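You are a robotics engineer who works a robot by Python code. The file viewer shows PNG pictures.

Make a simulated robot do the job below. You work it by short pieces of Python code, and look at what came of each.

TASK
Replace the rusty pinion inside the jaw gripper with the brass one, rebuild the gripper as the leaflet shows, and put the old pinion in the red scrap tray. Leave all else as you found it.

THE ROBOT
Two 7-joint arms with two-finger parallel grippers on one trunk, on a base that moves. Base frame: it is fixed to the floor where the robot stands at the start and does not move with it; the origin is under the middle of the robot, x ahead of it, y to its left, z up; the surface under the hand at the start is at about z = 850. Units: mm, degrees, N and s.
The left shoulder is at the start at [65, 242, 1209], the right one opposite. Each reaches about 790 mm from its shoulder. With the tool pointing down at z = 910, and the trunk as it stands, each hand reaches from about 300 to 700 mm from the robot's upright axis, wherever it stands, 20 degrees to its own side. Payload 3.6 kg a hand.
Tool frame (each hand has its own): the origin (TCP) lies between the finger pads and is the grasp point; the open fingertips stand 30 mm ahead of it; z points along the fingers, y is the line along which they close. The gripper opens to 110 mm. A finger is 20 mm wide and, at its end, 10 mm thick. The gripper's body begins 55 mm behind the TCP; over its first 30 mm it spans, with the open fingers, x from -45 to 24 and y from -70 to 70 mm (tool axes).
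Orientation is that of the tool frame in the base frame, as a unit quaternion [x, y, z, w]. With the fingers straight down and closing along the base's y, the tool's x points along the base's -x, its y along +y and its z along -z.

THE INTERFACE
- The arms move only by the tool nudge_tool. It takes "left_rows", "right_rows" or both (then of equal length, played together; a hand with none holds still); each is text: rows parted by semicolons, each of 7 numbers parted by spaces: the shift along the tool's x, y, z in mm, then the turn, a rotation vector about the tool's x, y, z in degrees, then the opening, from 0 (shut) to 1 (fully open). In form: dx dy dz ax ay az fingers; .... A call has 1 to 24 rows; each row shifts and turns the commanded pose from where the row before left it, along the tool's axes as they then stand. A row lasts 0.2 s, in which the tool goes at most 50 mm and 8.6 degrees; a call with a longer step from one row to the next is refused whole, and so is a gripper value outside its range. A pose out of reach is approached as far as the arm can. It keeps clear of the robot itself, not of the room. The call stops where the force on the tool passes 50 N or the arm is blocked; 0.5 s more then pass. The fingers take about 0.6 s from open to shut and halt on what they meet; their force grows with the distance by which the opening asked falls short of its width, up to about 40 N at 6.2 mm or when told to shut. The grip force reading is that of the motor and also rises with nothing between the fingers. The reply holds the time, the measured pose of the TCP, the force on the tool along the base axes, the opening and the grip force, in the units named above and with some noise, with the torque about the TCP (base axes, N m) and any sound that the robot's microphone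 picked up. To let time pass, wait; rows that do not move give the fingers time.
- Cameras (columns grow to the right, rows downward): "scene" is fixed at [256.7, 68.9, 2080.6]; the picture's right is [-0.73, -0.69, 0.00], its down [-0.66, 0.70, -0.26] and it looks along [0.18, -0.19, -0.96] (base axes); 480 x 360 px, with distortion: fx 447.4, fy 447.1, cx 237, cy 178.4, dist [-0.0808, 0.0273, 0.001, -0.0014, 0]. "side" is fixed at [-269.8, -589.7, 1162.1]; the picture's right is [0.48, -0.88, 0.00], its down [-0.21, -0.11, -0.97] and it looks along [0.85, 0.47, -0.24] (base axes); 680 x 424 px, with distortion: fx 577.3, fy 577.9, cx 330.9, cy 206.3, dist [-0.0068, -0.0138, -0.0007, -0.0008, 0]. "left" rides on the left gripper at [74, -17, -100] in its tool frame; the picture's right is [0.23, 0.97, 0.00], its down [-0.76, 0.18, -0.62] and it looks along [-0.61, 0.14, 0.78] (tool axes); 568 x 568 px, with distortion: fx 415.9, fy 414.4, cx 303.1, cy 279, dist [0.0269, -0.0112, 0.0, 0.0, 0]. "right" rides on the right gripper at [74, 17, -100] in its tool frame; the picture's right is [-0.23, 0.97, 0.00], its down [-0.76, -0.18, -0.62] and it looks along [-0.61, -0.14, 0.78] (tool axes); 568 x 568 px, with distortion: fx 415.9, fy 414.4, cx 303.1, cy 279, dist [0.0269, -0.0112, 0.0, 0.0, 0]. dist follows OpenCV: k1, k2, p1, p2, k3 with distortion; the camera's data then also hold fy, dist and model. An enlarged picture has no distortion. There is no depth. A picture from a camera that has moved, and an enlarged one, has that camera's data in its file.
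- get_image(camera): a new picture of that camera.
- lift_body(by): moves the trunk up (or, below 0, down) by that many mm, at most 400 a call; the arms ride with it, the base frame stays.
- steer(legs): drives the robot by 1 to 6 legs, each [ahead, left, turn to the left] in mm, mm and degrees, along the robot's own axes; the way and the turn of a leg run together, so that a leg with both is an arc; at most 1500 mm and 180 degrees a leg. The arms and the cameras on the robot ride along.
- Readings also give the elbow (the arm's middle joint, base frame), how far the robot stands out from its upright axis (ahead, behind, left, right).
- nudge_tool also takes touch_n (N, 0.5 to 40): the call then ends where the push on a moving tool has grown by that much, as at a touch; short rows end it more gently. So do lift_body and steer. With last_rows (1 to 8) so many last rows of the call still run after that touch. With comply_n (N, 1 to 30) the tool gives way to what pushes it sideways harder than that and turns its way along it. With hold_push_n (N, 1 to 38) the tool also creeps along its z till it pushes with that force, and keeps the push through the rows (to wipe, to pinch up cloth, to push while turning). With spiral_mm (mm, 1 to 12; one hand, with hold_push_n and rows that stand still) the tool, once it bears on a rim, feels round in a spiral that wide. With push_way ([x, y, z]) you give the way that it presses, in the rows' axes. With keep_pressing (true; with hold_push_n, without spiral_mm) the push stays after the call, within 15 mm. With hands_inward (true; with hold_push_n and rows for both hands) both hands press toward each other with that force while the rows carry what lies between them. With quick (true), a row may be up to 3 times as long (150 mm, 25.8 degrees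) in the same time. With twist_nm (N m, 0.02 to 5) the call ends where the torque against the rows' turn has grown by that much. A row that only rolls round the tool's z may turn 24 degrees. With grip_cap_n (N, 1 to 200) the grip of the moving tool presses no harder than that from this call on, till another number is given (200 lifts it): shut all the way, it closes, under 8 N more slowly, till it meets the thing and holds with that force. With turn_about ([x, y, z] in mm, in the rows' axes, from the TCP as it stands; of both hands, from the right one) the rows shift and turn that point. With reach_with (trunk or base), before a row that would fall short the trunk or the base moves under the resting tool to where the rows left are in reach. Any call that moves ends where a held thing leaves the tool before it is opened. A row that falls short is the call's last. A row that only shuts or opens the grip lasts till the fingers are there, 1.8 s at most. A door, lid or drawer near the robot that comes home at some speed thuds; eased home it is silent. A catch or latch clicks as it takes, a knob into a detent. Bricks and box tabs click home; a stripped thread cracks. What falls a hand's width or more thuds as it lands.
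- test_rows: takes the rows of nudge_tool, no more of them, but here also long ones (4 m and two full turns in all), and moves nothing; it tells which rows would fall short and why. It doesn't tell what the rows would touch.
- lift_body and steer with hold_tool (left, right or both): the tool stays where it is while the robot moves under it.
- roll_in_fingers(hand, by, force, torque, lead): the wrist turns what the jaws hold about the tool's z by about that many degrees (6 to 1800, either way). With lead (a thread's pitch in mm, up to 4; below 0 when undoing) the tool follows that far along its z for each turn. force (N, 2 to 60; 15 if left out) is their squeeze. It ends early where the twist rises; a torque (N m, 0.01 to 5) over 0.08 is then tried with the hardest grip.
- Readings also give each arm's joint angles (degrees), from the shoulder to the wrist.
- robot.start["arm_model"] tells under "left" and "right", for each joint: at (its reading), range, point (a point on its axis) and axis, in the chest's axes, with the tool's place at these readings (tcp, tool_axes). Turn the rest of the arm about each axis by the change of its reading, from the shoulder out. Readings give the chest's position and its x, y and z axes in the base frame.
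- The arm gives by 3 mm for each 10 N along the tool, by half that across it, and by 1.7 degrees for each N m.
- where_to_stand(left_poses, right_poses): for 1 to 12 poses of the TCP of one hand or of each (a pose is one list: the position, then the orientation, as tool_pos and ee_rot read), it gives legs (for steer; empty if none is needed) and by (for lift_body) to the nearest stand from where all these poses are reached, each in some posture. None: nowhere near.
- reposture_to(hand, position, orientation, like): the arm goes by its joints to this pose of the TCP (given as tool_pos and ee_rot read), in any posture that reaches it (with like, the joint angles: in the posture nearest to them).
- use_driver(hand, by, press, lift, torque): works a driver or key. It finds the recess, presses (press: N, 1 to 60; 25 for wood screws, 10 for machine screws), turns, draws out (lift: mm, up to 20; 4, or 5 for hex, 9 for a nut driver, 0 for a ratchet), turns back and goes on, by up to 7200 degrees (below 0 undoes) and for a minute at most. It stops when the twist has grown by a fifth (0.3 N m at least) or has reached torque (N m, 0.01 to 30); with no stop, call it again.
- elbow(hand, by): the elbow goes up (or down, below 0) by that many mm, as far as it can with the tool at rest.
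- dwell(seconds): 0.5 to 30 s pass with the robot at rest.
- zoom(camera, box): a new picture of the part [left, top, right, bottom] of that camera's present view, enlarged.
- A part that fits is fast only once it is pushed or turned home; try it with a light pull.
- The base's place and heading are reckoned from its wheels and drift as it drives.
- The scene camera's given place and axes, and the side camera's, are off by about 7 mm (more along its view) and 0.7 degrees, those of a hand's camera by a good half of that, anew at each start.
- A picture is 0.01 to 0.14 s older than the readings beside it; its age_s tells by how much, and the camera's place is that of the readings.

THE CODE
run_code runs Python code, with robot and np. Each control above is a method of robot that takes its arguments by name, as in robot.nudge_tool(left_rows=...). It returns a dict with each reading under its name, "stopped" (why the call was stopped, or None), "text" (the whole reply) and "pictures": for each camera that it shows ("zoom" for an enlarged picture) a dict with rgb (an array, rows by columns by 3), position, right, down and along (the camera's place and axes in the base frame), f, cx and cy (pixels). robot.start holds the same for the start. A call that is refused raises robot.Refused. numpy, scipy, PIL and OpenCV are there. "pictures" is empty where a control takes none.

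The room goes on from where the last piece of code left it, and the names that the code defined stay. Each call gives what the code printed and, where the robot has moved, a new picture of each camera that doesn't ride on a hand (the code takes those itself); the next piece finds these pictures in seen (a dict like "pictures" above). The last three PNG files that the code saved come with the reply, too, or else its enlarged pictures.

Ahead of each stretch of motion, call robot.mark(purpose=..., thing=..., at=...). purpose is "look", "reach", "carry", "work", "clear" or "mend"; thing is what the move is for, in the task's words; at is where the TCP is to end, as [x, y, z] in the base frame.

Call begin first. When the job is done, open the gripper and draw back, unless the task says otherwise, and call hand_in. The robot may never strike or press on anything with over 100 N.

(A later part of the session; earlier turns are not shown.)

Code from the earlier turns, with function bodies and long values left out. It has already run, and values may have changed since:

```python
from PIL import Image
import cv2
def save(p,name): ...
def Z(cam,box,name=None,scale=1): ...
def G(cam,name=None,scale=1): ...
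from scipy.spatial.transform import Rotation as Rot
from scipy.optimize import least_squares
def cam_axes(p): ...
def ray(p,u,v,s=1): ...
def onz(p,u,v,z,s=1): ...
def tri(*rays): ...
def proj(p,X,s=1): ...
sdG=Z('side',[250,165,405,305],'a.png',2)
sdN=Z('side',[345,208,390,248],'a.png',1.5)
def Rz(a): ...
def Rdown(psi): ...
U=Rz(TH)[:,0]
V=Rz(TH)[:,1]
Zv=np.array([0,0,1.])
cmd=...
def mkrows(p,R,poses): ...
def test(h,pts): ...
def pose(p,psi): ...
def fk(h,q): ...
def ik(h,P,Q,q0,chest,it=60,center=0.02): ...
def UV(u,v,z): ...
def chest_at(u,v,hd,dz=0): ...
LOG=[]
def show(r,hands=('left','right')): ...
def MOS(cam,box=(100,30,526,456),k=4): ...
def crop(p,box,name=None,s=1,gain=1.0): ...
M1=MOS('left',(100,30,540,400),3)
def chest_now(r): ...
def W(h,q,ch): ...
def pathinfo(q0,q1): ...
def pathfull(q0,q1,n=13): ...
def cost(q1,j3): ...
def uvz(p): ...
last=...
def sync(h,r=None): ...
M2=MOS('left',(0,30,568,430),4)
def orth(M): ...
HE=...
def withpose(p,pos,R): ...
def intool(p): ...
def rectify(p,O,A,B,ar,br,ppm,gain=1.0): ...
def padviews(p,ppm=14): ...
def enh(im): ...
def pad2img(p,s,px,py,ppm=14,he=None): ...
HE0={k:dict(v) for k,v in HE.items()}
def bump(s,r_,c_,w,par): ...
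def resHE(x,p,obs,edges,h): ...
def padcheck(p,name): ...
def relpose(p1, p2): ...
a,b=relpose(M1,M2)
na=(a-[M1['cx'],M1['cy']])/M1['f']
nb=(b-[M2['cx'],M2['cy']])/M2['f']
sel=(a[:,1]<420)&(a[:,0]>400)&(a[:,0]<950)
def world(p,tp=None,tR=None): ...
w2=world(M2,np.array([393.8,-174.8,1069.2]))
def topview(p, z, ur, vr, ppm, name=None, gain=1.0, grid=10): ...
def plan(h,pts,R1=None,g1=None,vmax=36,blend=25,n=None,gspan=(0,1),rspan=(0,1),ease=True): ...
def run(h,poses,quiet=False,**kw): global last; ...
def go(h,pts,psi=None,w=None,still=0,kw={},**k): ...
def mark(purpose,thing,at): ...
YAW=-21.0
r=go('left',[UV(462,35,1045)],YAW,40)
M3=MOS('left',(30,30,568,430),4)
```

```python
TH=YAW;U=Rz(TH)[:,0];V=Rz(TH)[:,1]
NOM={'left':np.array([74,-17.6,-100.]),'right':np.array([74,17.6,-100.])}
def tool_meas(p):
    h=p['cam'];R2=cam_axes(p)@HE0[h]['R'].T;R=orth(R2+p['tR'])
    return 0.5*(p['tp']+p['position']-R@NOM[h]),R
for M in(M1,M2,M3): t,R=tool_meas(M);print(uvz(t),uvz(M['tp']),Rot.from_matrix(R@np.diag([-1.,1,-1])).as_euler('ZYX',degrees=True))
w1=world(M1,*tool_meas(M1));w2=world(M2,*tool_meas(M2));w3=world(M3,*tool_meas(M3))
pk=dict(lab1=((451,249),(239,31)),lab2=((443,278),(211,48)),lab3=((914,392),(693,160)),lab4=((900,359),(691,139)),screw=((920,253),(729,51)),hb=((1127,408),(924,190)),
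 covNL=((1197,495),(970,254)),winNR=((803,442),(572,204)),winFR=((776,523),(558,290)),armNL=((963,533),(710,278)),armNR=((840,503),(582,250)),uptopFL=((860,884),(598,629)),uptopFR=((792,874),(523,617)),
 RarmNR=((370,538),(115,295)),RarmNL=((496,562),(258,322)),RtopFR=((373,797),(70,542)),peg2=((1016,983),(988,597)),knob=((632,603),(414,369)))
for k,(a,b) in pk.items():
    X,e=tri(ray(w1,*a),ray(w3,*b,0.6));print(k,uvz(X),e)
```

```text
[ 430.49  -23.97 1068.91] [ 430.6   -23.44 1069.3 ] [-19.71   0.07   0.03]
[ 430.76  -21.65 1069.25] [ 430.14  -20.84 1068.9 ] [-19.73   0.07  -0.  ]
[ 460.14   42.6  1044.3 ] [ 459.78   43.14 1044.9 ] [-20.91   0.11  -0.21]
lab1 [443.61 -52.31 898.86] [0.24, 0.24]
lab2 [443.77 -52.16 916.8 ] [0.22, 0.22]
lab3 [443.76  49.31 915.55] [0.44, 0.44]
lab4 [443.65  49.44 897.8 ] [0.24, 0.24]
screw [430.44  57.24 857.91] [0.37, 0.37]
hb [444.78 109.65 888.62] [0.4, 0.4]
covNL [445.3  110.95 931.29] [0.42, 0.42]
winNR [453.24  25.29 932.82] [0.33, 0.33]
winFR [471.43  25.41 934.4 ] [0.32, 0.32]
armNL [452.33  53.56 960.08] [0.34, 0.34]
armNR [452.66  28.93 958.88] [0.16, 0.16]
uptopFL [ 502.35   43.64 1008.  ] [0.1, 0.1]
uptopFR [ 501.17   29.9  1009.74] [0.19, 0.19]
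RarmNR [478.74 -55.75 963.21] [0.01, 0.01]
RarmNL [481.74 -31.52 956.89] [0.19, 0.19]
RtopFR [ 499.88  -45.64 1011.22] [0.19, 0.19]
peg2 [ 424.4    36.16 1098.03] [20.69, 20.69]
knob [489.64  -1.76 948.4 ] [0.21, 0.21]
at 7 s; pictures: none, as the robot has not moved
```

```python
from scipy.ndimage import map_coordinates
B2=Rz(TH)
def toB(X): return np.asarray(X,float)@B2.T
def seg(a,b,n=12): return np.linspace(np.array(a,float),np.array(b,float),n)
def arc(c,r,a0=0,a1=360,n=24):
    t=np.radians(np.linspace(a0,a1,n,endpoint=(a1-a0)<360));return np.c_[c[0]+r*np.cos(t),c[1]+r*np.sin(t),np.full(n,c[2])]
def smooth(p):
    if 'sm' not in p: 
        p['sm']=cv2.GaussianBlur(p['rgb'].astype(np.float32),(0,0),1.2)
        x=p['sm'];g=((x[...,1]>1.13*x[...,0])&(x[...,1]>1.08*x[...,2]))|(x.sum(2)<3)
        g=cv2.morphologyEx(g.astype(np.uint8),cv2.MORPH_OPEN,np.ones((5,5),np.uint8))
        p['mask']=cv2.dilate(g,np.ones((9,9),np.uint8))>0
    return p['sm']
def measure(p,cam,X,R=12,thr=1.0,usemask=True):
    sm=smooth(p);uv=proj(cam,X);t=np.gradient(uv,axis=0);t/=np.linalg.norm(t,axis=1)[:,None]+1e-9;nn=np.c_[-t[:,1],t[:,0]]
    s=np.arange(-R-1,R+1.01,0.5);ok=np.zeros(len(X),bool);out=uv.copy();H,Wd=sm.shape[:2]
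    pts=uv[:,None,None,:]+s[None,:,None,None]*nn[:,None,None,:]+np.array([-3,-1.5,0,1.5,3])[None,None,:,None]*t[:,None,None,:]
    prof=np.stack([map_coordinates(sm[...,c],[pts[...,1],pts[...,0]],order=1,mode='nearest').mean(2) for c in range(3)],-1)
    g=np.linalg.norm(prof[:,4:]-prof[:,:-4],axis=2)/2;ss=s[2:-2]
    for i in range(len(X)):
        x,y=uv[i]
        if not(R+4<x<Wd-R-4 and R+4<y<H-R-4): continue
        k=np.argmax(g[i]*np.exp(-0.5*(ss/(0.9*R))**2))
        while 0<k<len(ss)-1 and max(g[i,k-1],g[i,k+1])>g[i,k]: k+=1 if g[i,k+1]>g[i,k-1] else -1
        if k==0 or k==len(ss)-1 or g[i,k]<thr: continue
        d=ss[k]+0.25*(g[i,k-1]-g[i,k+1])/(g[i,k-1]-2*g[i,k]+g[i,k+1]-1e-9)
        out[i]=uv[i]+d*nn[i]
        if usemask and (p['mask'][int(out[i,1]),int(out[i,0])] or p['mask'][int(y),int(x)]): continue
        ok[i]=True
    return out,nn,ok
def viewpose(p):
    if 'T' not in p: p['T']=tool_meas(p)
    return p['T']
def fit(views,model,par,free,posefree=True,Rs=(14,7,4),sigp=0.5,sigr=0.1,prior={},thr=1.0,only=None,verbose=True,usemask=True):
    # model(par,view)->dict name->Nx3 (uvz); tool poses in p['T']
    par=dict(par);nv=len(views);base=[tool_meas(p) for p in views]
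    pf=[posefree]*nv if isinstance(posefree,bool) else posefree
    def camof(i,x):
        p=views[i]
        if not pf[i]: return world(p,*viewpose(p))
        return world(p,base[i][0]+x[:3],Rot.from_rotvec(np.radians(x[3:])).as_matrix()@base[i][1])
    x=[par[k] for k in free]
    for i,p in enumerate(views):
        T=viewpose(p);x+=list(T[0]-base[i][0])+list(Rot.from_matrix(T[1]@base[i][1].T).as_rotvec(degrees=True))
    x=np.array(x,float);nf=len(free);p0=dict(par)
    for R in Rs:
        par.update(zip(free,x[:nf]));obs=[]
        for i,p in enumerate(views):
            cam=camof(i,x[nf+6*i:nf+6*i+6]);m=model(par,p)
            names=list(m);ms=[measure(p,cam,toB(m[k]),R,thr,usemask) for k in names]
            obs.append((names,np.vstack([a[0] for a in ms]),np.vstack([a[1] for a in ms]),np.concatenate([a[2] for a in ms]),np.concatenate([[k]*len(m[k]) for k in names])))
        def res(x,split=False):
            par.update(zip(free,x[:nf]));out=[];pr=[]
            for i,p in enumerate(views):
                xi=x[nf+6*i:nf+6*i+6];m=model(par,p);names,uv,nn,ok,lab=obs[i]
                r=(((proj(camof(i,xi),toB(np.vstack([m[k] for k in names])))-uv)*nn).sum(1))[ok]
                out.append(r if split else np.sign(r)*np.sqrt(2*np.log1p(r*r/2))/1.5);pr+=list(xi/np.r_[[sigp]*3,[sigr]*3])
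            for k in free: pr.append((par[k]-p0[k])/prior.get(k,5.))
            return out if split else np.r_[np.concatenate(out),pr]
        f=least_squares(res,x,method='lm',max_nfev=60*len(x));x=f.x
    rr=res(x,True);sd=np.sqrt(np.diag(np.linalg.pinv(f.jac.T@f.jac)))
    for i,p in enumerate(views):
        xi=x[nf+6*i:nf+6*i+6]
        if pf[i]: p['T']=(base[i][0]+xi[:3],Rot.from_rotvec(np.radians(xi[3:])).as_matrix()@base[i][1])
        p['obs']=obs[i]
        if verbose:
            T=viewpose(p);lab=obs[i][4][obs[i][3]]
            print('view',i,'tcp',uvz(T[0]),'ypr',Rot.from_matrix(T[1]@np.diag([-1.,1,-1])).as_euler('ZYX',degrees=True),'vs reading',uvz(T[0]-base[i][0]),'sd',sd[nf+6*i:nf+6*i+3] if pf[i] else '','n',len(rr[i]),'mad %.2f'%np.median(np.abs(rr[i])))
            if verbose>1: print('    ',{k:(int((lab==k).sum()),round(float(np.median(rr[i][lab==k])),1)) for k in obs[i][0] if (lab==k).any()})
    if verbose and free: print('  '+', '.join('%s=%.2f(%.2f)'%(k,par[k],s) for k,s in zip(free,sd)))
    return par
def overlay(p,m,name,box=None,s=0.6,gain=1.3,cam=None,pts=True):
    cam=world(p,*viewpose(p)) if cam is None else cam
    if box is None: box=(0,0,p['rgb'].shape[1],p['rgb'].shape[0])
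    q=crop(cam,box,None,s,gain);im=q['rgb'].copy()
    for k,X in m.items():
        cv2.polylines(im,[(proj(q,toB(X))*16).astype(np.int32)],False,(0,255,0),1,cv2.LINE_AA,4)
    if pts and 'obs' in p:
        for uv in p['obs'][1][p['obs'][3]]: cv2.circle(im,tuple((((uv-box[:2]+0.5)*s-0.5)*16).astype(int).tolist()),24,(255,0,255),-1,cv2.LINE_AA,4)
    Image.fromarray(im).save(name);return q
def place(m,u,v,z,yaw=0):
    R=Rz(yaw);return {k:np.asarray(X)@R.T+[u,v,z] for k,X in m.items()}
def m_static(P):
    a=-P['Ah'];l=P['Lb'];z0,z1=P['Lz0'],P['Lz1'];m={}
    m['labT']=seg((a,-l+3,z1),(a,l-3,z1),24);m['labB']=seg((a,-l+3,z0),(a,l-3,z0),24)
    m['labL']=seg((a,l,z0+2),(a,l,z1-2),6);m['labR']=seg((a,-l,z0+2),(a,-l,z1-2),6)
    return m
def m_cover(P):
    A,B=P['A'],P['B'];m={}
    m['far']=seg((A,-B+6,0),(A,B-6,0),50);m['left']=seg((-A+5,B,0),(A-5,B,0),24);m['right']=seg((-A+5,-B,0),(A-5,-B,0),24)
    m['nearB']=seg((-A,-B+6,-P['tc']),(-A,B-6,-P['tc']),50)
    for s,n in((1,'1'),(-1,'2')):
        m['wN'+n]=seg((-s*P['wa1'],s*(P['wb0']+2),0),(-s*P['wa1'],s*(P['wb1']-2),0),12);m['wF'+n]=seg((-s*P['wa0'],s*(P['wb0']+2),0),(-s*P['wa0'],s*(P['wb1']-2),0),12)
        m['wI'+n]=seg((-s*(P['wa0']+2),s*P['wb0'],0),(-s*(P['wa1']-2),s*P['wb0'],0),8);m['wO'+n]=seg((-s*(P['wa0']+2),s*P['wb1'],0),(-s*(P['wa1']-2),s*P['wb1'],0),8)
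    m['knobB']=arc((0,0,0),P['rk'],110,250,16)
    return m
def m_jaw(P):   # left jaw, origin over the post at the cover's top; +a toward the upright
    w=P['jw'];z=P['jz'];m={}
    m['sideL']=seg((-7,w,z),(36,w,z),16);m['sideR']=seg((-7,-w,z),(15,-w,z),10)
    m['blkN']=seg((-P['jn'],-w+2,P['jb']),(-P['jn'],w-2,P['jb']),10);m['seam']=seg((-P['jn'],-w+2,P['js']),(-P['jn'],w-2,P['js']),10)
    return m
HP=dict(u=489.6,v=-1.7,z=932.6,yaw=0,Ah=46,Lb=50.8,Lz0=-34.3,Lz1=-16.5,A=46,B=113,tc=5,wa0=18.2,wa1=36.4,wb0=27,wb1=60,rk=13,ju=462,jv=41.2,jw=12.3,jz=26.5,jn=10,jb=4,js=19)
def mod1(P,p):
    m={**m_static(P),**m_cover(P)}
    for k in['wF1','wO1','wN1','wN2','wF2','wO2','wI2']: m.pop(k)
    m['wN1']=seg((-P['wa1'],P['wb0']+2,0),(-P['wa1'],P['wb0']+7,0),4)
    return place(m,P['u'],P['v'],P['z'],P['yaw'])
HP=fit([M1,M2,M3],mod1,HP,['u','v','z','yaw','Ah','Lb','Lz0','Lz1','A','B','tc','wa1','wb0','rk'],verbose=2)
overlay(M3,{**mod1(HP,M3),**place(m_jaw(HP),HP['ju'],HP['jv'],HP['z'])},'a.png');_=overlay(M2,{**mod1(HP,M3),**place(m_jaw(HP),HP['ju'],HP['jv'],HP['z'])},'b.png',(400,100,2100,1250),0.8)
```

```text
view 0 tcp [ 430.57  -23.14 1069.13] ypr [-19.7    0.03   0.09] vs reading [0.08 0.83 0.22] sd [0.34 0.35 0.31] n 190 mad 0.08
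     {'labT': (24, 0.0), 'labB': (24, 0.0), 'labL': (6, -0.0), 'labR': (6, -0.2), 'far': (34, 0.0), 'left': (7, -0.0), 'right': (11, -0.0), 'nearB': (50, 0.0), 'wI1': (8, 0.2), 'knobB': (16, 0.1), 'wN1': (4, 0.1)}
view 1 tcp [ 430.06  -22.32 1069.35] ypr [-19.7    0.1   -0.02] vs reading [-0.69 -0.66  0.1 ] sd [0.34 0.34 0.31] n 193 mad 0.07
     {'labT': (24, 0.0), 'labB': (24, 0.0), 'labL': (6, 0.0), 'labR': (6, 0.1), 'far': (37, 0.0), 'left': (8, -0.1), 'right': (11, 0.0), 'nearB': (50, -0.1), 'wI1': (8, 0.2), 'knobB': (15, 0.3), 'wN1': (4, 0.0)}
view 2 tcp [ 460.77   42.43 1043.94] ypr [-20.93   0.09  -0.21] vs reading [ 0.62 -0.17 -0.36] sd [0.39 0.39 0.33] n 169 mad 0.15
     {'labT': (24, -0.0), 'labB': (24, -0.0), 'labL': (6, -0.1), 'labR': (6, -0.1), 'far': (26, -0.2), 'left': (12, 0.1), 'nearB': (44, -0.0), 'wI1': (8, -0.5), 'knobB': (15, -0.1), 'wN1': (4, 0.1)}
  u=488.23(0.97), v=-1.13(0.33), z=936.83(1.71), yaw=0.05(0.06), Ah=45.24(0.36), Lb=50.11(0.38), Lz0=-34.96(0.50), Lz1=-16.61(0.42), A=45.12(0.36), B=110.10(0.82), tc=4.74(0.59), wa1=36.33(0.29), wb0=26.14(0.21), rk=12.67(0.12)
at 7 s; pictures: a.png, b.png
```

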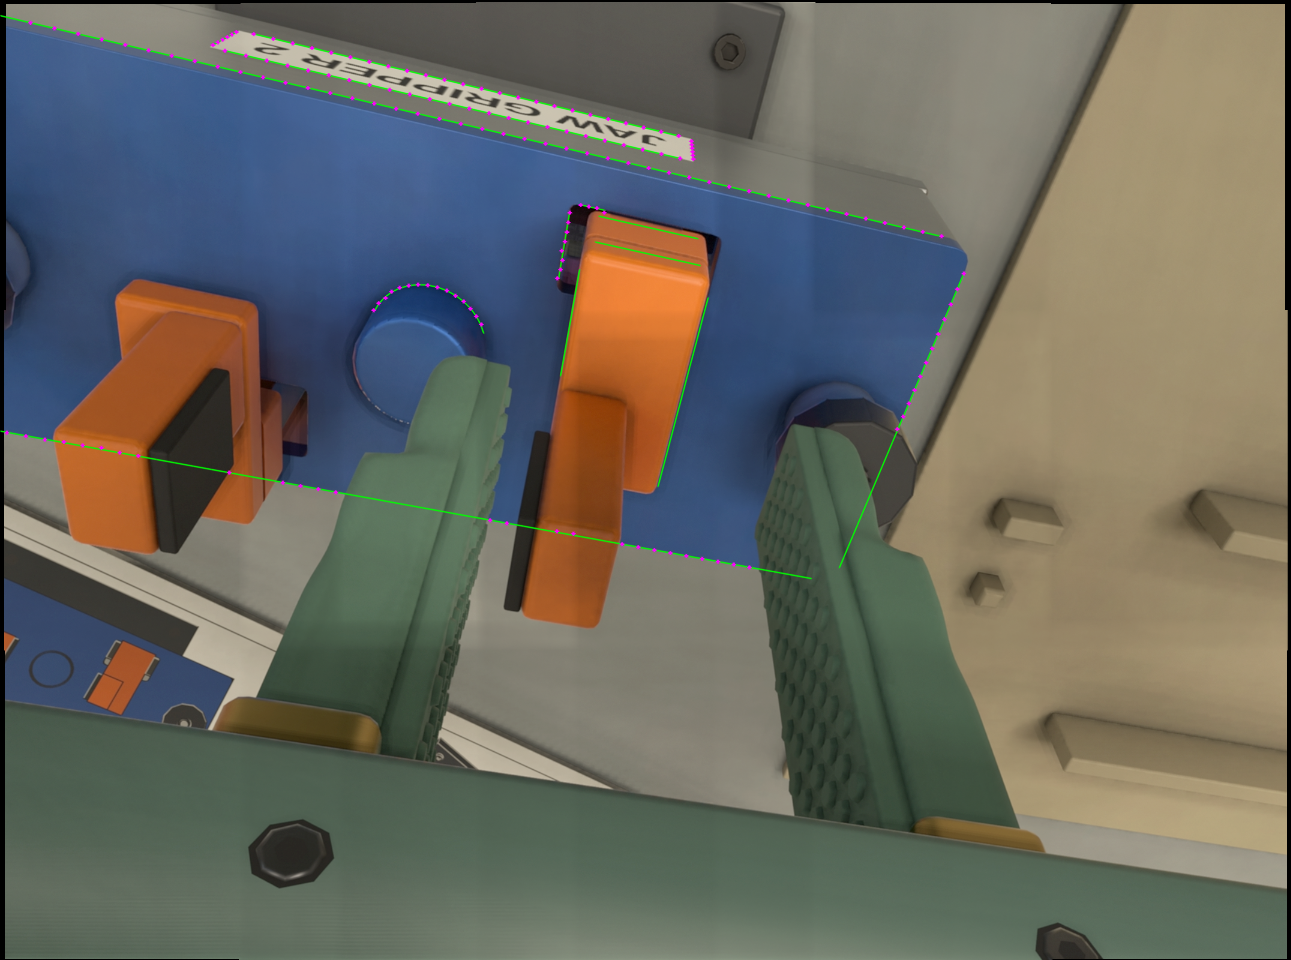

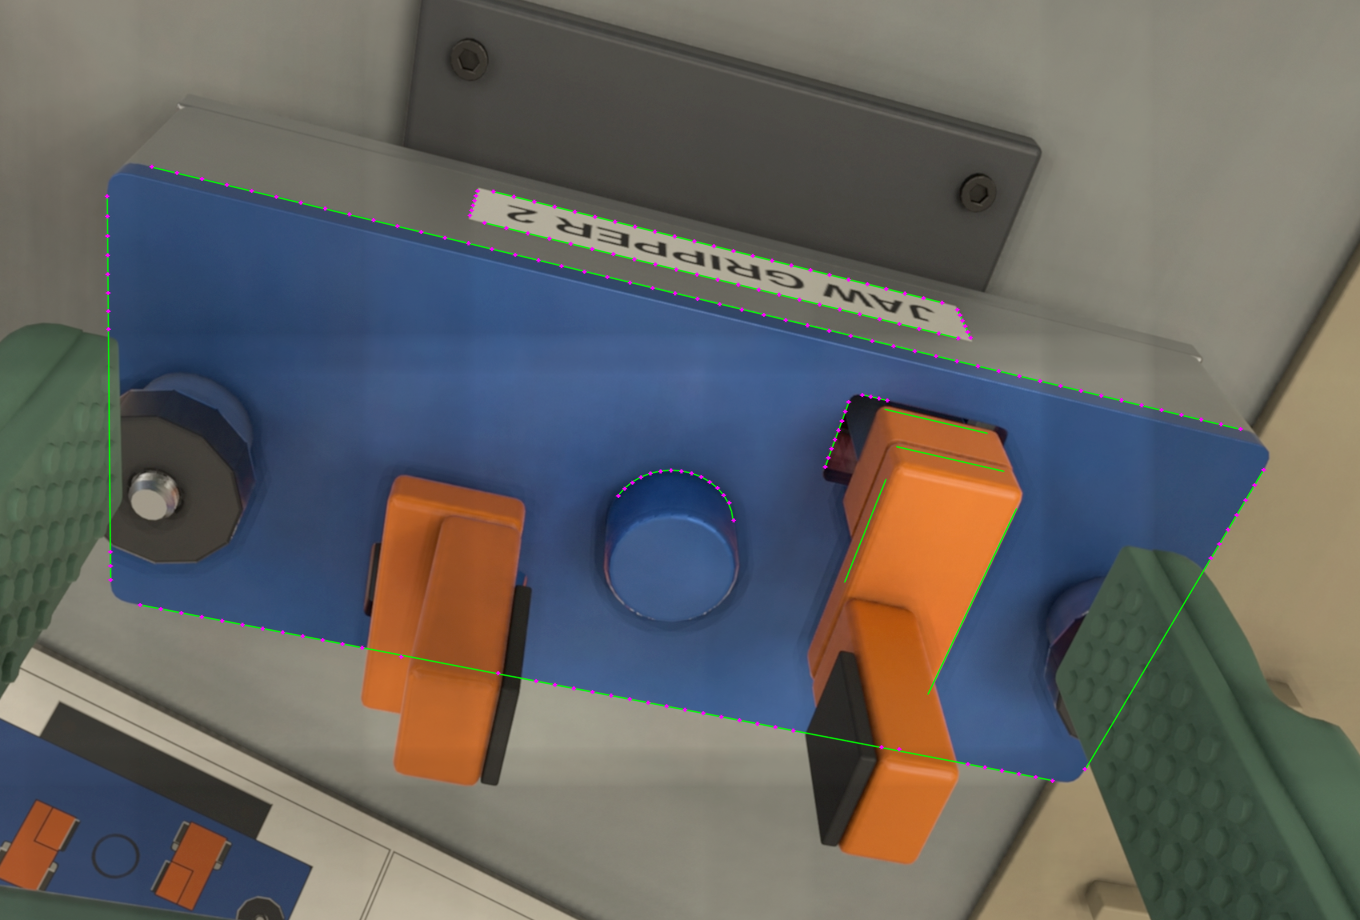

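```python
for c_ in('side','scene'):
    HE[c_]=dict(t=np.zeros(3),R=np.eye(3));HE0[c_]=dict(HE[c_]);NOM[c_]=np.zeros(3)
def fixedview(z,cam,T=None):
    z['cam']=cam;z['tp']=np.array(z['position'],float);z['tR']=cam_axes(z)
    if T is not None: z['T']=T
    return z
fixedview(sdG,'side')
def pnp(p,X,uv,sig=10,sigr=1):
    t0,R0=tool_meas(p)
    def res(x):
        return np.r_[(proj(world(p,t0+x[:3],Rot.from_rotvec(np.radians(x[3:])).as_matrix()@R0),toB(X))-uv).ravel(),x[:3]/sig,x[3:]/sigr]
    f=least_squares(res,np.zeros(6));p['T']=(t0+f.x[:3],Rot.from_rotvec(np.radians(f.x[3:])).as_matrix()@R0);print(f.x,np.abs(f.fun[:-6]).max())
O=np.array([HP['u'],HP['v'],HP['z']])
pnp(sdG,O+np.array([(-45.2,50.1,-16.6),(-45.2,50.1,-35),(-45.2,-50.1,-16.6),(-45.2,-50.1,-35),(-44.5,-109.5,-4.7),(44.5,-109.5,-4.7),(-44.5,109.5,-4.7)]),np.array([(387,424),(388,493),(642,515),(642,590),(820,528),(1097,455),(261,338)])/2-0.25)
def modS(P,p):
    m={**m_static(P),'nearB':m_cover(P)['nearB'],'rightB':seg((-40,-P['B'],-P['tc']),(40,-P['B'],-P['tc']),20),'left':seg((-40,P['B'],0),(-15,P['B'],0),8),'far':seg((P['A'],-105,0),(P['A'],-85,0),6),'far2':seg((P['A'],75,0),(P['A'],100,0),6),'knobB':arc((0,0,0),P['rk'],150,300,16)}
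    return place(m,P['u'],P['v'],P['z'],P['yaw'])
fit([sdG],modS,HP,[],sigp=8,sigr=1,Rs=(5,3),verbose=2)
ws=world(sdG,*sdG['T']);SIDET=sdG['T']
def onplane(p,px,py,axis,val,s=1):
    o,d=ray(p,px,py,s);o=uvz(o);d=uvz(d);return o+d*(val-o[axis])/d[axis]
for k,(x,y) in dict(blkbot=(459,343),seam=(459,290),armtop=(459,261),blkfarbot=(524,330),armfarbot=(607,261),armfartop=(607,228),uptop=(605,43)).items(): print(k,onplane(ws,x,y,1,29.2,2)-O)
for k,(x,y) in dict(knobtop=(653,308),).items(): print(k,onplane(ws,x,y,1,O[1],2)-O)
wsn=world(fixedview(sdN,'side',SIDET),*SIDET)
for k,(x,y) in dict(studtop=(501,163),nuttop=(500,211),nutL=(334,213),nutR=(669,213),nutbotR=(668,335),spTopL=(372,398),spTopR=(626,398),spBotL=(372,497),spBotR=(625,497),hubL=(396,385),hubR=(601,385)).items():
    o,d=ray(wsn,x,y,1.5);o=uvz(o);d=uvz(d);c_=O+[0,-94,0];nh=d*[1,1,0];nh/=np.linalg.norm(nh);X=o+d*((c_-o)@nh)/(d@nh);print(k,X-O,np.linalg.norm((X-c_)[:2]).round(2))
_=overlay(sdG,modS(HP,sdG),'a.png',s=2)
```

```text
[-13.     5.05  -1.16  -0.03  -0.93  -0.49] 1.8863526320827475
view 0 tcp [ -46.05 -642.41 1170.7 ] ypr [118.34  -0.15 -76.29] vs reading [-5.5   4.81  8.6 ] sd [3.69 2.68 2.94] n 165 mad 0.61
     {'labT': (24, -0.5), 'labB': (24, -0.9), 'labL': (6, 0.1), 'labR': (6, 0.8), 'nearB': (50, 0.7), 'rightB': (20, -0.7), 'left': (8, -0.0), 'far': (6, -0.5), 'far2': (5, 0.4), 'knobB': (16, 0.5)}
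blkbot [-36.97  30.33   6.99]
seam [-36.66  30.33  20.47]
armtop [-36.48  30.33  27.8 ]
blkfarbot [-16.65  30.33   6.73]
armfarbot [10.37 30.33 20.16]
armfartop [10.47 30.33 28.79]
uptop [10.37 30.33 76.56]
knobtop [ 0.26  0.   15.49]
studtop [  0.05 -94.05  30.7 ] 0.07
nuttop [  0.02 -94.02  26.41] 0.03
nutL [-10.4  -84.22  26.09] 14.28
nutR [  10.23 -104.38   26.52] 14.58
nutbotR [  10.3  -104.45   15.59] 14.67
spTopL [ -7.87 -86.53   9.47] 10.85
spTopR [   7.86 -101.9     9.83] 11.14
spBotL [ -7.81 -86.58   0.5 ] 10.77
spBotR [   7.89 -101.93    0.88] 11.19
hubL [ -6.35 -87.94  10.67] 8.78
hubR [   6.34 -100.33   10.95] 8.96
at 7 s; pictures: a.png
```

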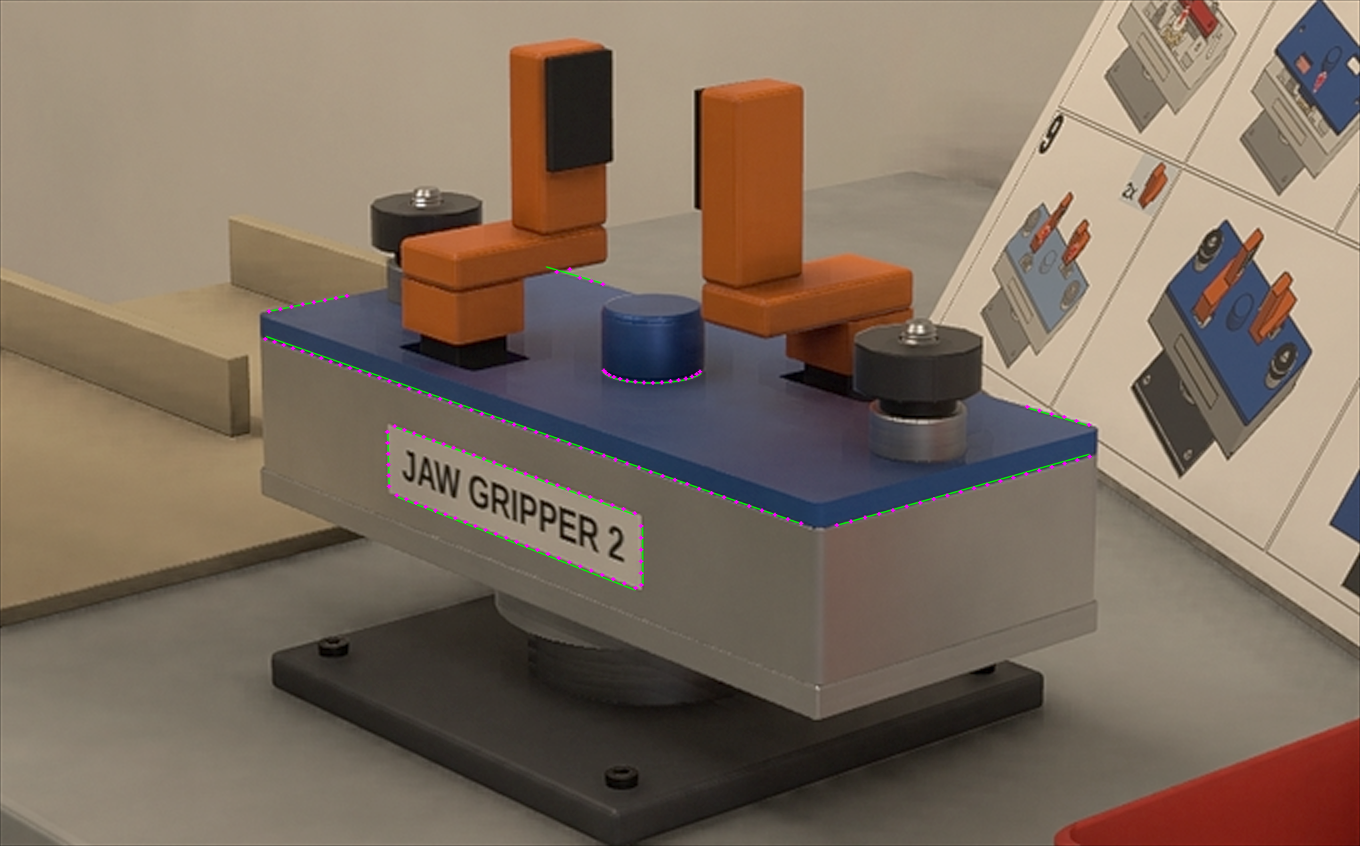

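```python
def adopt(p,rot=True):
    h=p['cam'];cmd[h]['p']=p['T'][0].copy()
    if rot: cmd[h]['R']=p['T'][1].copy()
def H(a,b,c): return UV(HP['u']+a,HP['v']+b,HP['z']+c)
adopt(M3)
r=go('left',[H(-27,42.3,41)],YAW,35,vmax=22,kw=dict())
M4=MOS('left',(100,0,568,400),4)
HP=fit([M1,M2,M3,M4],mod1,HP,['u','v','z','yaw','Ah','Lb','Lz0','Lz1','A','B','tc','wa1','wb0','rk'],verbose=2,Rs=(20,10,4))
HP.update(jw=12,jz=27.5,jn=10,jb=7,js=20.5)
_=overlay(M4,{**mod1(HP,M4),**place(m_jaw(HP),HP['u']-27,HP['v']+42.3,HP['z'])},'a.png',s=0.7)
```

```text
t 8.7 stopped: None
left pos [ 445.  -128.5  979.9] uvz [461.49  39.51 979.9 ] ypr [-20.87  -0.16   0.38] F [-0.3, 0.1, 0.5] M [0.03, -0.03, -0.02] w 35.0 gf 0.0 q [94.8, 23.9, -95.1, 115.6, 117.6, -103.6, 123.3]
  > left joints allow a turn about the tool's z of: [320.0, -90.0]
   meas-cmd (uvz) [ 0.26 -1.66  2.07]
view 0 tcp [ 430.58  -23.07 1069.1 ] ypr [-19.68   0.02   0.12] vs reading [0.1  0.9  0.19] sd [0.31 0.32 0.31] n 190 mad 0.11
     {'labT': (24, 0.0), 'labB': (24, 0.1), 'labL': (6, 0.1), 'labR': (6, 0.0), 'far': (34, -0.0), 'left': (7, -0.3), 'right': (11, -0.1), 'nearB': (50, -0.0), 'wI1': (8, -0.0), 'knobB': (16, -0.2), 'wN1': (4, 0.1)}
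view 1 tcp [ 430.08  -22.27 1069.32] ypr [-19.68   0.09   0.01] vs reading [-0.68 -0.62  0.07] sd [0.3  0.31 0.3 ] n 193 mad 0.13
     {'labT': (24, -0.0), 'labB': (24, 0.1), 'labL': (6, 0.1), 'labR': (6, 0.3), 'far': (37, -0.0), 'left': (8, -0.4), 'right': (11, -0.1), 'nearB': (50, -0.1), 'wI1': (8, -0.1), 'knobB': (15, -0.0), 'wN1': (4, -0.0)}
view 2 tcp [ 460.59   42.12 1044.07] ypr [-20.94   0.1   -0.25] vs reading [ 0.44 -0.49 -0.22] sd [0.3  0.3  0.27] n 170 mad 0.15
     {'labT': (24, -0.1), 'labB': (24, 0.1), 'labL': (6, -0.1), 'labR': (6, 0.1), 'far': (26, -0.1), 'left': (12, 0.2), 'nearB': (45, -0.0), 'wI1': (8, 0.7), 'knobB': (15, -0.1), 'wN1': (4, -0.1)}
view 3 tcp [462.19  39.97 979.41] ypr [-20.88  -0.23   0.27] vs reading [ 0.15  0.2  -0.07] sd [0.29 0.29 0.39] n 129 mad 0.15
     {'labT': (20, 0.1), 'labB': (22, -0.1), 'labL': (6, 0.2), 'far': (14, 0.2), 'left': (12, 0.0), 'nearB': (32, 0.0), 'wI1': (7, 0.1), 'knobB': (12, 0.6), 'wN1': (4, 0.3)}
  u=487.01(0.63), v=-1.32(0.27), z=939.24(1.01), yaw=0.06(0.05), Ah=44.72(0.25), Lb=49.70(0.25), Lz0=-35.09(0.45), Lz1=-16.95(0.39), A=44.53(0.23), B=108.99(0.53), tc=5.37(0.47), wa1=36.08(0.20), wb0=25.76(0.13), rk=12.61(0.09)
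at 9 s; pictures: scene, side, a.png
```

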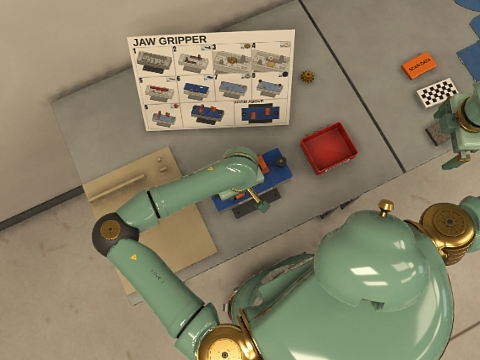

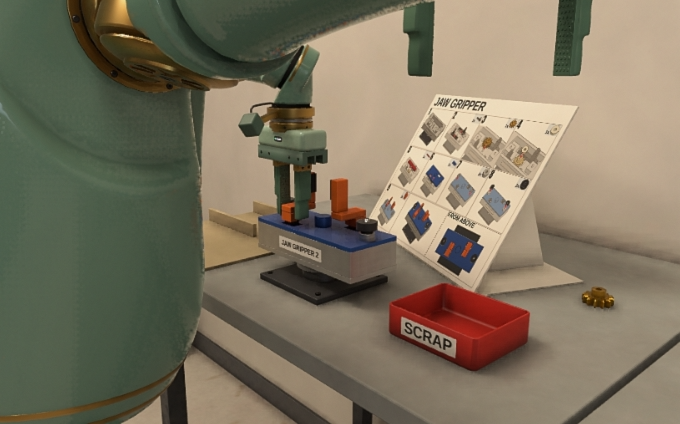

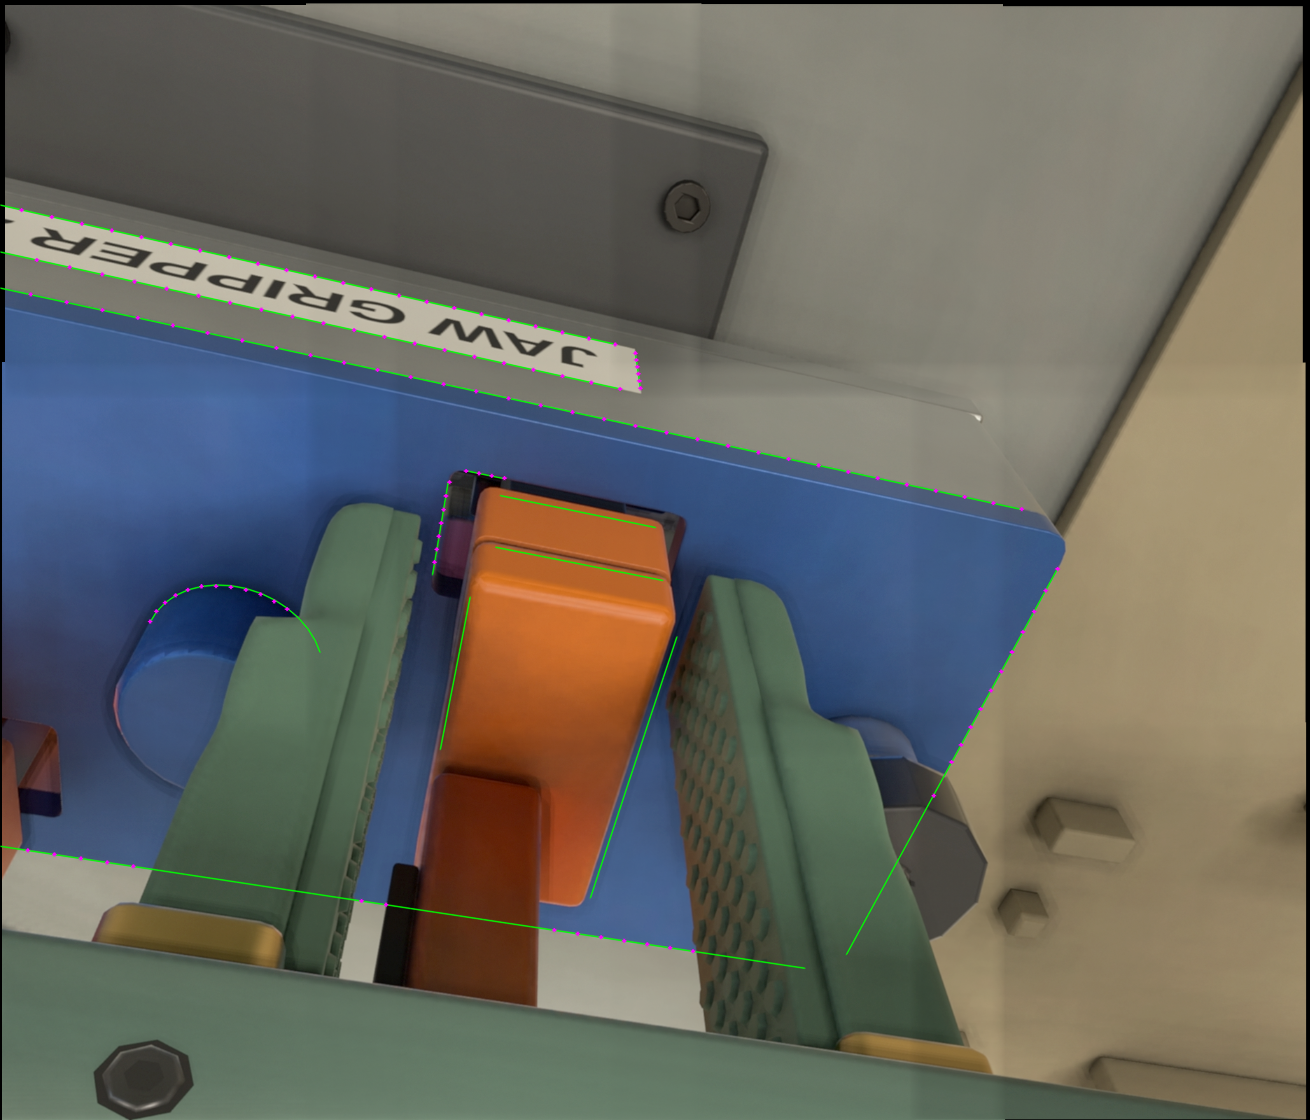

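```python
def m_fingers(T,w):
    m={}
    for s in(-1,1):
        y=s*(w/2+0.85)
        for n,X in dict(a=seg((10,y,-10),(10,y,30),2),b=seg((10,y,30),(-10,y,30),2),c=seg((-10,y,30),(-10,y,-10),2),d=seg((10,y,30),(10,y+s*9.2,30),2),e=seg((10,y+s*9.2,30),(-10,y+s*9.2,30),2)).items(): m['f%d%s'%(s,n)]=uvz(T[0]+X@T[1].T)
    return m
fit([sdG],modS,HP,[],sigp=8,sigr=1,Rs=(5,3),verbose=2);SIDET=sdG['T']
z=fixedview(Z('side',[255,180,345,236]),'side',SIDET)
_=overlay(z,{**modS(HP,z),**m_fingers(M4['T'],35)},'a.png',s=2)
def modJ(P,p): 
    m=place(m_jaw(P),P['ju'],P['jv'],P['z'],P.get('jyaw',0))
    if p is M1 or p is M2: m['sideR']=place({'a':seg((-7,-P['jw'],P['jb']+0.7),(7,-P['jw'],P['jb']+0.7),8)},P['ju'],P['jv'],P['z'])['a']
    m['far']=place({'a':seg((P['jf'],3,P['jz']+0.5),(P['jf'],10,P['jz']+0.5),6)},P['ju'],P['jv'],P['z'])['a'] if p in(M3,M4) else m['seam']
    return m
M1['id'],M2['id'],M3['id'],M4['id']=1,2,3,4
def modJ(P,p): 
    m=m_jaw(P)
    if p['id']<3: m['sideR']=seg((-7,-P['jw'],P['jb']+0.7),(7,-P['jw'],P['jb']+0.7),8)
    else: m['far']=seg((P['jf'],4,P['jz']+0.5),(P['jf'],9,P['jz']+0.5),6)
    return place(m,P['ju'],P['jv'],P['z'],P['jyaw'])
HP.update(ju=HP['u']-27.6,jv=HP['v']+41.5,jf=37,jyaw=0)
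HP=fit([M1,M2,M3,M4],modJ,HP,['ju','jv','jw','jz','jb','js','jf','jyaw'],posefree=False,verbose=2,Rs=(10,6,4),prior=dict(jb=0.7,js=0.7,jz=0.7))
_=overlay(M4,modJ(HP,M4),'b.png',(450,550,1250,1400),1.2)
```

```text
view 0 tcp [ -44.91 -639.58 1168.32] ypr [118.37  -0.   -76.51] vs reading [-4.36  7.64  6.22] sd [3.54 2.63 2.76] n 165 mad 0.46
     {'labT': (24, -0.4), 'labB': (24, -0.7), 'labL': (6, 0.4), 'labR': (6, 0.7), 'nearB': (50, 0.4), 'rightB': (20, -0.5), 'left': (8, -0.1), 'far': (6, -0.6), 'far2': (5, 0.0), 'knobB': (16, 0.1)}
view 0 tcp [ 430.58  -23.07 1069.1 ] ypr [-19.68   0.02   0.12] vs reading [0.1  0.9  0.19] sd  n 42 mad 0.26
     {'sideL': (15, 0.0), 'sideR': (8, -0.3), 'blkN': (10, 0.4), 'seam': (9, 1.3)}
view 1 tcp [ 430.08  -22.27 1069.32] ypr [-19.68   0.09   0.01] vs reading [-0.68 -0.62  0.07] sd  n 43 mad 0.19
     {'sideL': (15, 0.2), 'sideR': (8, -0.2), 'blkN': (10, 0.1), 'seam': (10, 0.8)}
view 2 tcp [ 460.59   42.12 1044.07] ypr [-20.94   0.1   -0.25] vs reading [ 0.44 -0.49 -0.22] sd  n 51 mad 0.40
     {'sideL': (16, 0.3), 'sideR': (10, 1.0), 'blkN': (10, -0.6), 'seam': (10, 0.4), 'far': (5, -0.0)}
view 3 tcp [462.19  39.97 979.41] ypr [-20.88  -0.23   0.27] vs reading [ 0.15  0.2  -0.07] sd  n 47 mad 0.28
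     {'sideL': (16, -0.4), 'sideR': (7, -0.2), 'blkN': (10, 0.0), 'seam': (10, -0.8), 'far': (4, -0.0)}
  ju=459.37(0.09), jv=40.30(0.04), jw=11.99(0.03), jz=27.33(0.18), jb=6.33(0.21), js=19.98(0.21), jf=38.58(0.18), jyaw=0.05(0.09)
at 9 s; pictures: a.png, b.png
```

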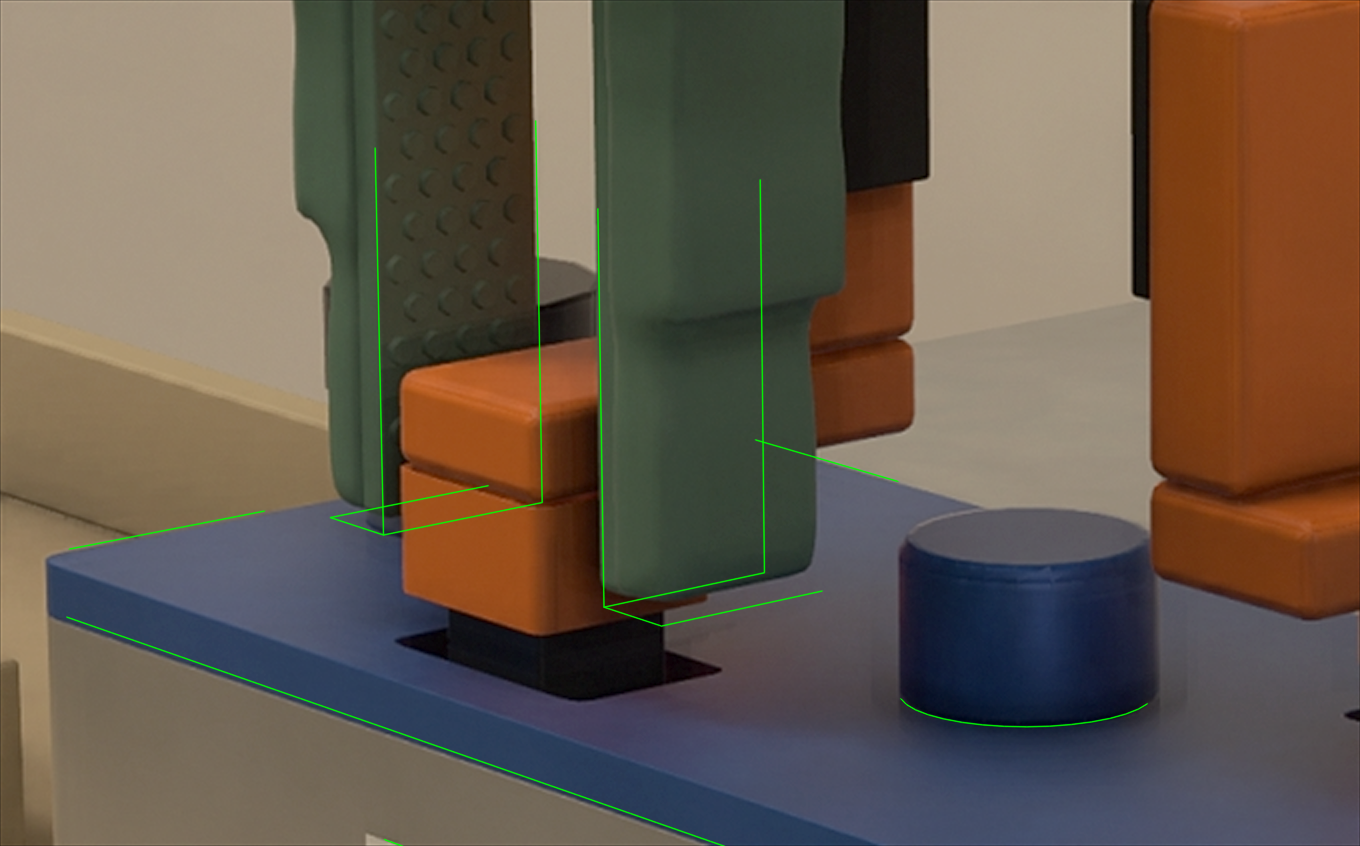

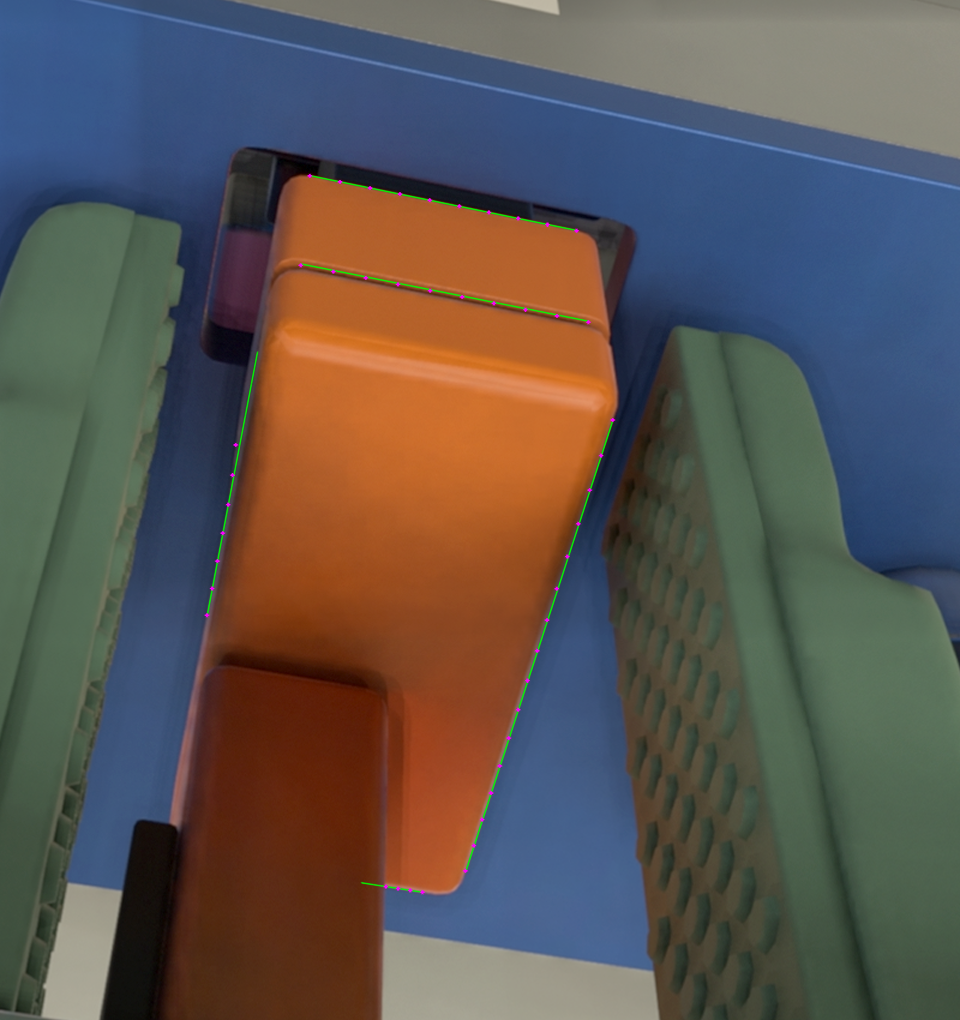

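```python
def grip(h,w,still=0,**kw):
    c=cmd[h];return run(h,[(c['p'],c['R'],w/110)]*(1+still),**kw)
def line(h,d,n,w=None,still=0,**kw):
    c=cmd[h];g=c['g'] if w is None else w/110
    poses=[(c['p']+np.array(d,float)*(i+1)/n,c['R'],g) for i in range(n)]
    return run(h,poses+[poses[-1]]*still,**kw)
r=grip('left',0)
JL_grip=MOS('left',(100,0,568,400),4);JL_grip['id']=5
fit([JL_grip],mod1,HP,[],Rs=(20,10,4))
mark('work','left orange jaw: pull off its post',cmd['left']['p']+Zv*18)
r=line('left',Zv*18,6,touch_n=35)
z=fixedview(Z('side',[255,170,345,226],'a.png',1.5),'side',SIDET)
```

```text
t 9.9 stopped: None
left pos [ 445.  -128.2  980.4] uvz [461.39  39.79 980.4 ] ypr [-20.98  -0.05   0.36] F [0.1, 0.5, 0.1] M [0.08, 0.01, 0.01] w 23.2 gf 39.8 q [95.0, 23.9, -95.1, 115.6, 117.8, -103.6, 123.3]
  > left joints allow a turn about the tool's z of: [320.0, -90.0]
   meas-cmd (uvz) [ 0.16 -1.38  2.57]
view 0 tcp [462.03  40.18 979.85] ypr [-20.87  -0.13   0.31] vs reading [0.37 0.09 0.  ] sd [0.06 0.07 0.09] n 124 mad 0.14
t 11.6 stopped: None
left pos [ 444.8 -128.3  998.5] uvz [461.24  39.62 998.5 ] ypr [-20.85  -0.18   0.27] F [0.4, 0.2, 0.3] M [-0.03, 0.02, -0.01] w 23.2 gf 40.8 q [97.7, 23.9, -94.5, 116.0, 121.0, -104.2, 123.8]
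  > left joints allow a turn about the tool's z of: [330.0, -100.0]
  > heard: pop
   meas-cmd (uvz) [ 0.   -1.55  2.67]
at 12 s; pictures: scene, side, a.png
```

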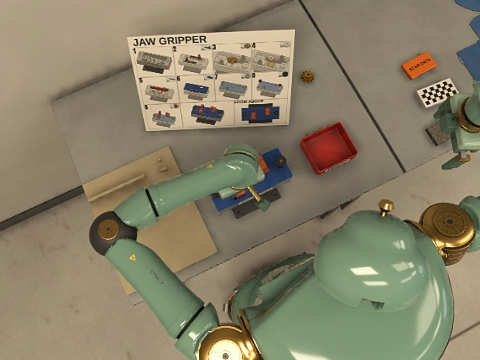

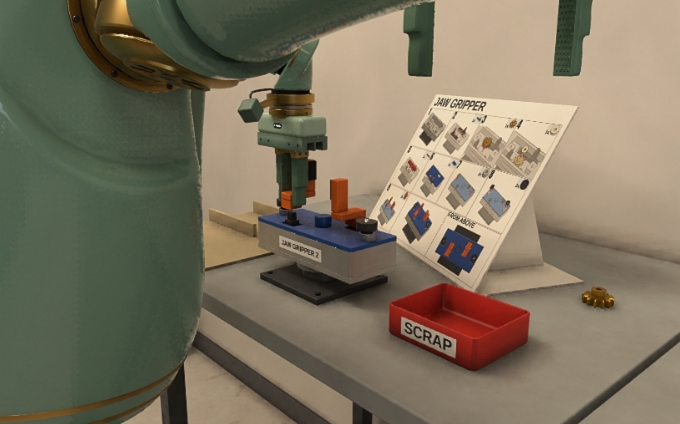

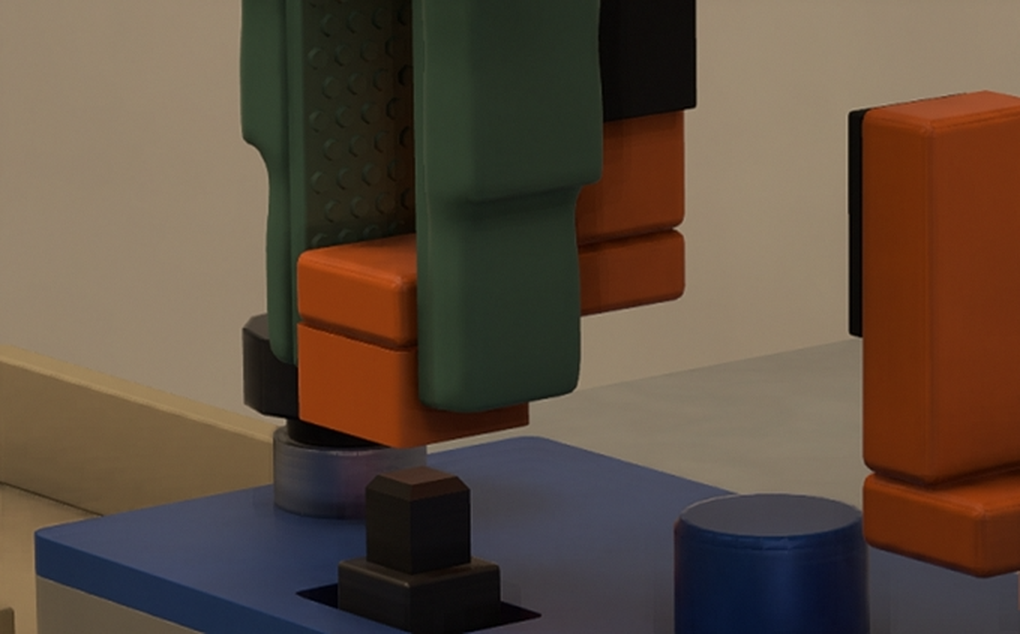

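```python
M5=MOS('left',(100,0,568,400),4);M5['id']=6
fit([M5],mod1,HP,[],Rs=(20,10,4))
w3=world(M3,*M3['T']);w4=world(M4,*M4['T']);w5=world(M5,*M5['T']);w2=world(M2,*M2['T'])
c3=crop(w3,(1500,750,2152,1450),'a.png',1.6);c4=crop(w4,(1350,1050,1872,1600),'b.png',2);c5=crop(w5,(1300,950,1872,1600),'c.png',1.8)
```

```text
view 0 tcp [461.76  39.83 998.45] ypr [-20.91  -0.19   0.28] vs reading [ 0.15 -0.62 -0.41] sd [0.07 0.09 0.1 ] n 138 mad 0.11
at 12 s; pictures: a.png, b.png, c.png
```

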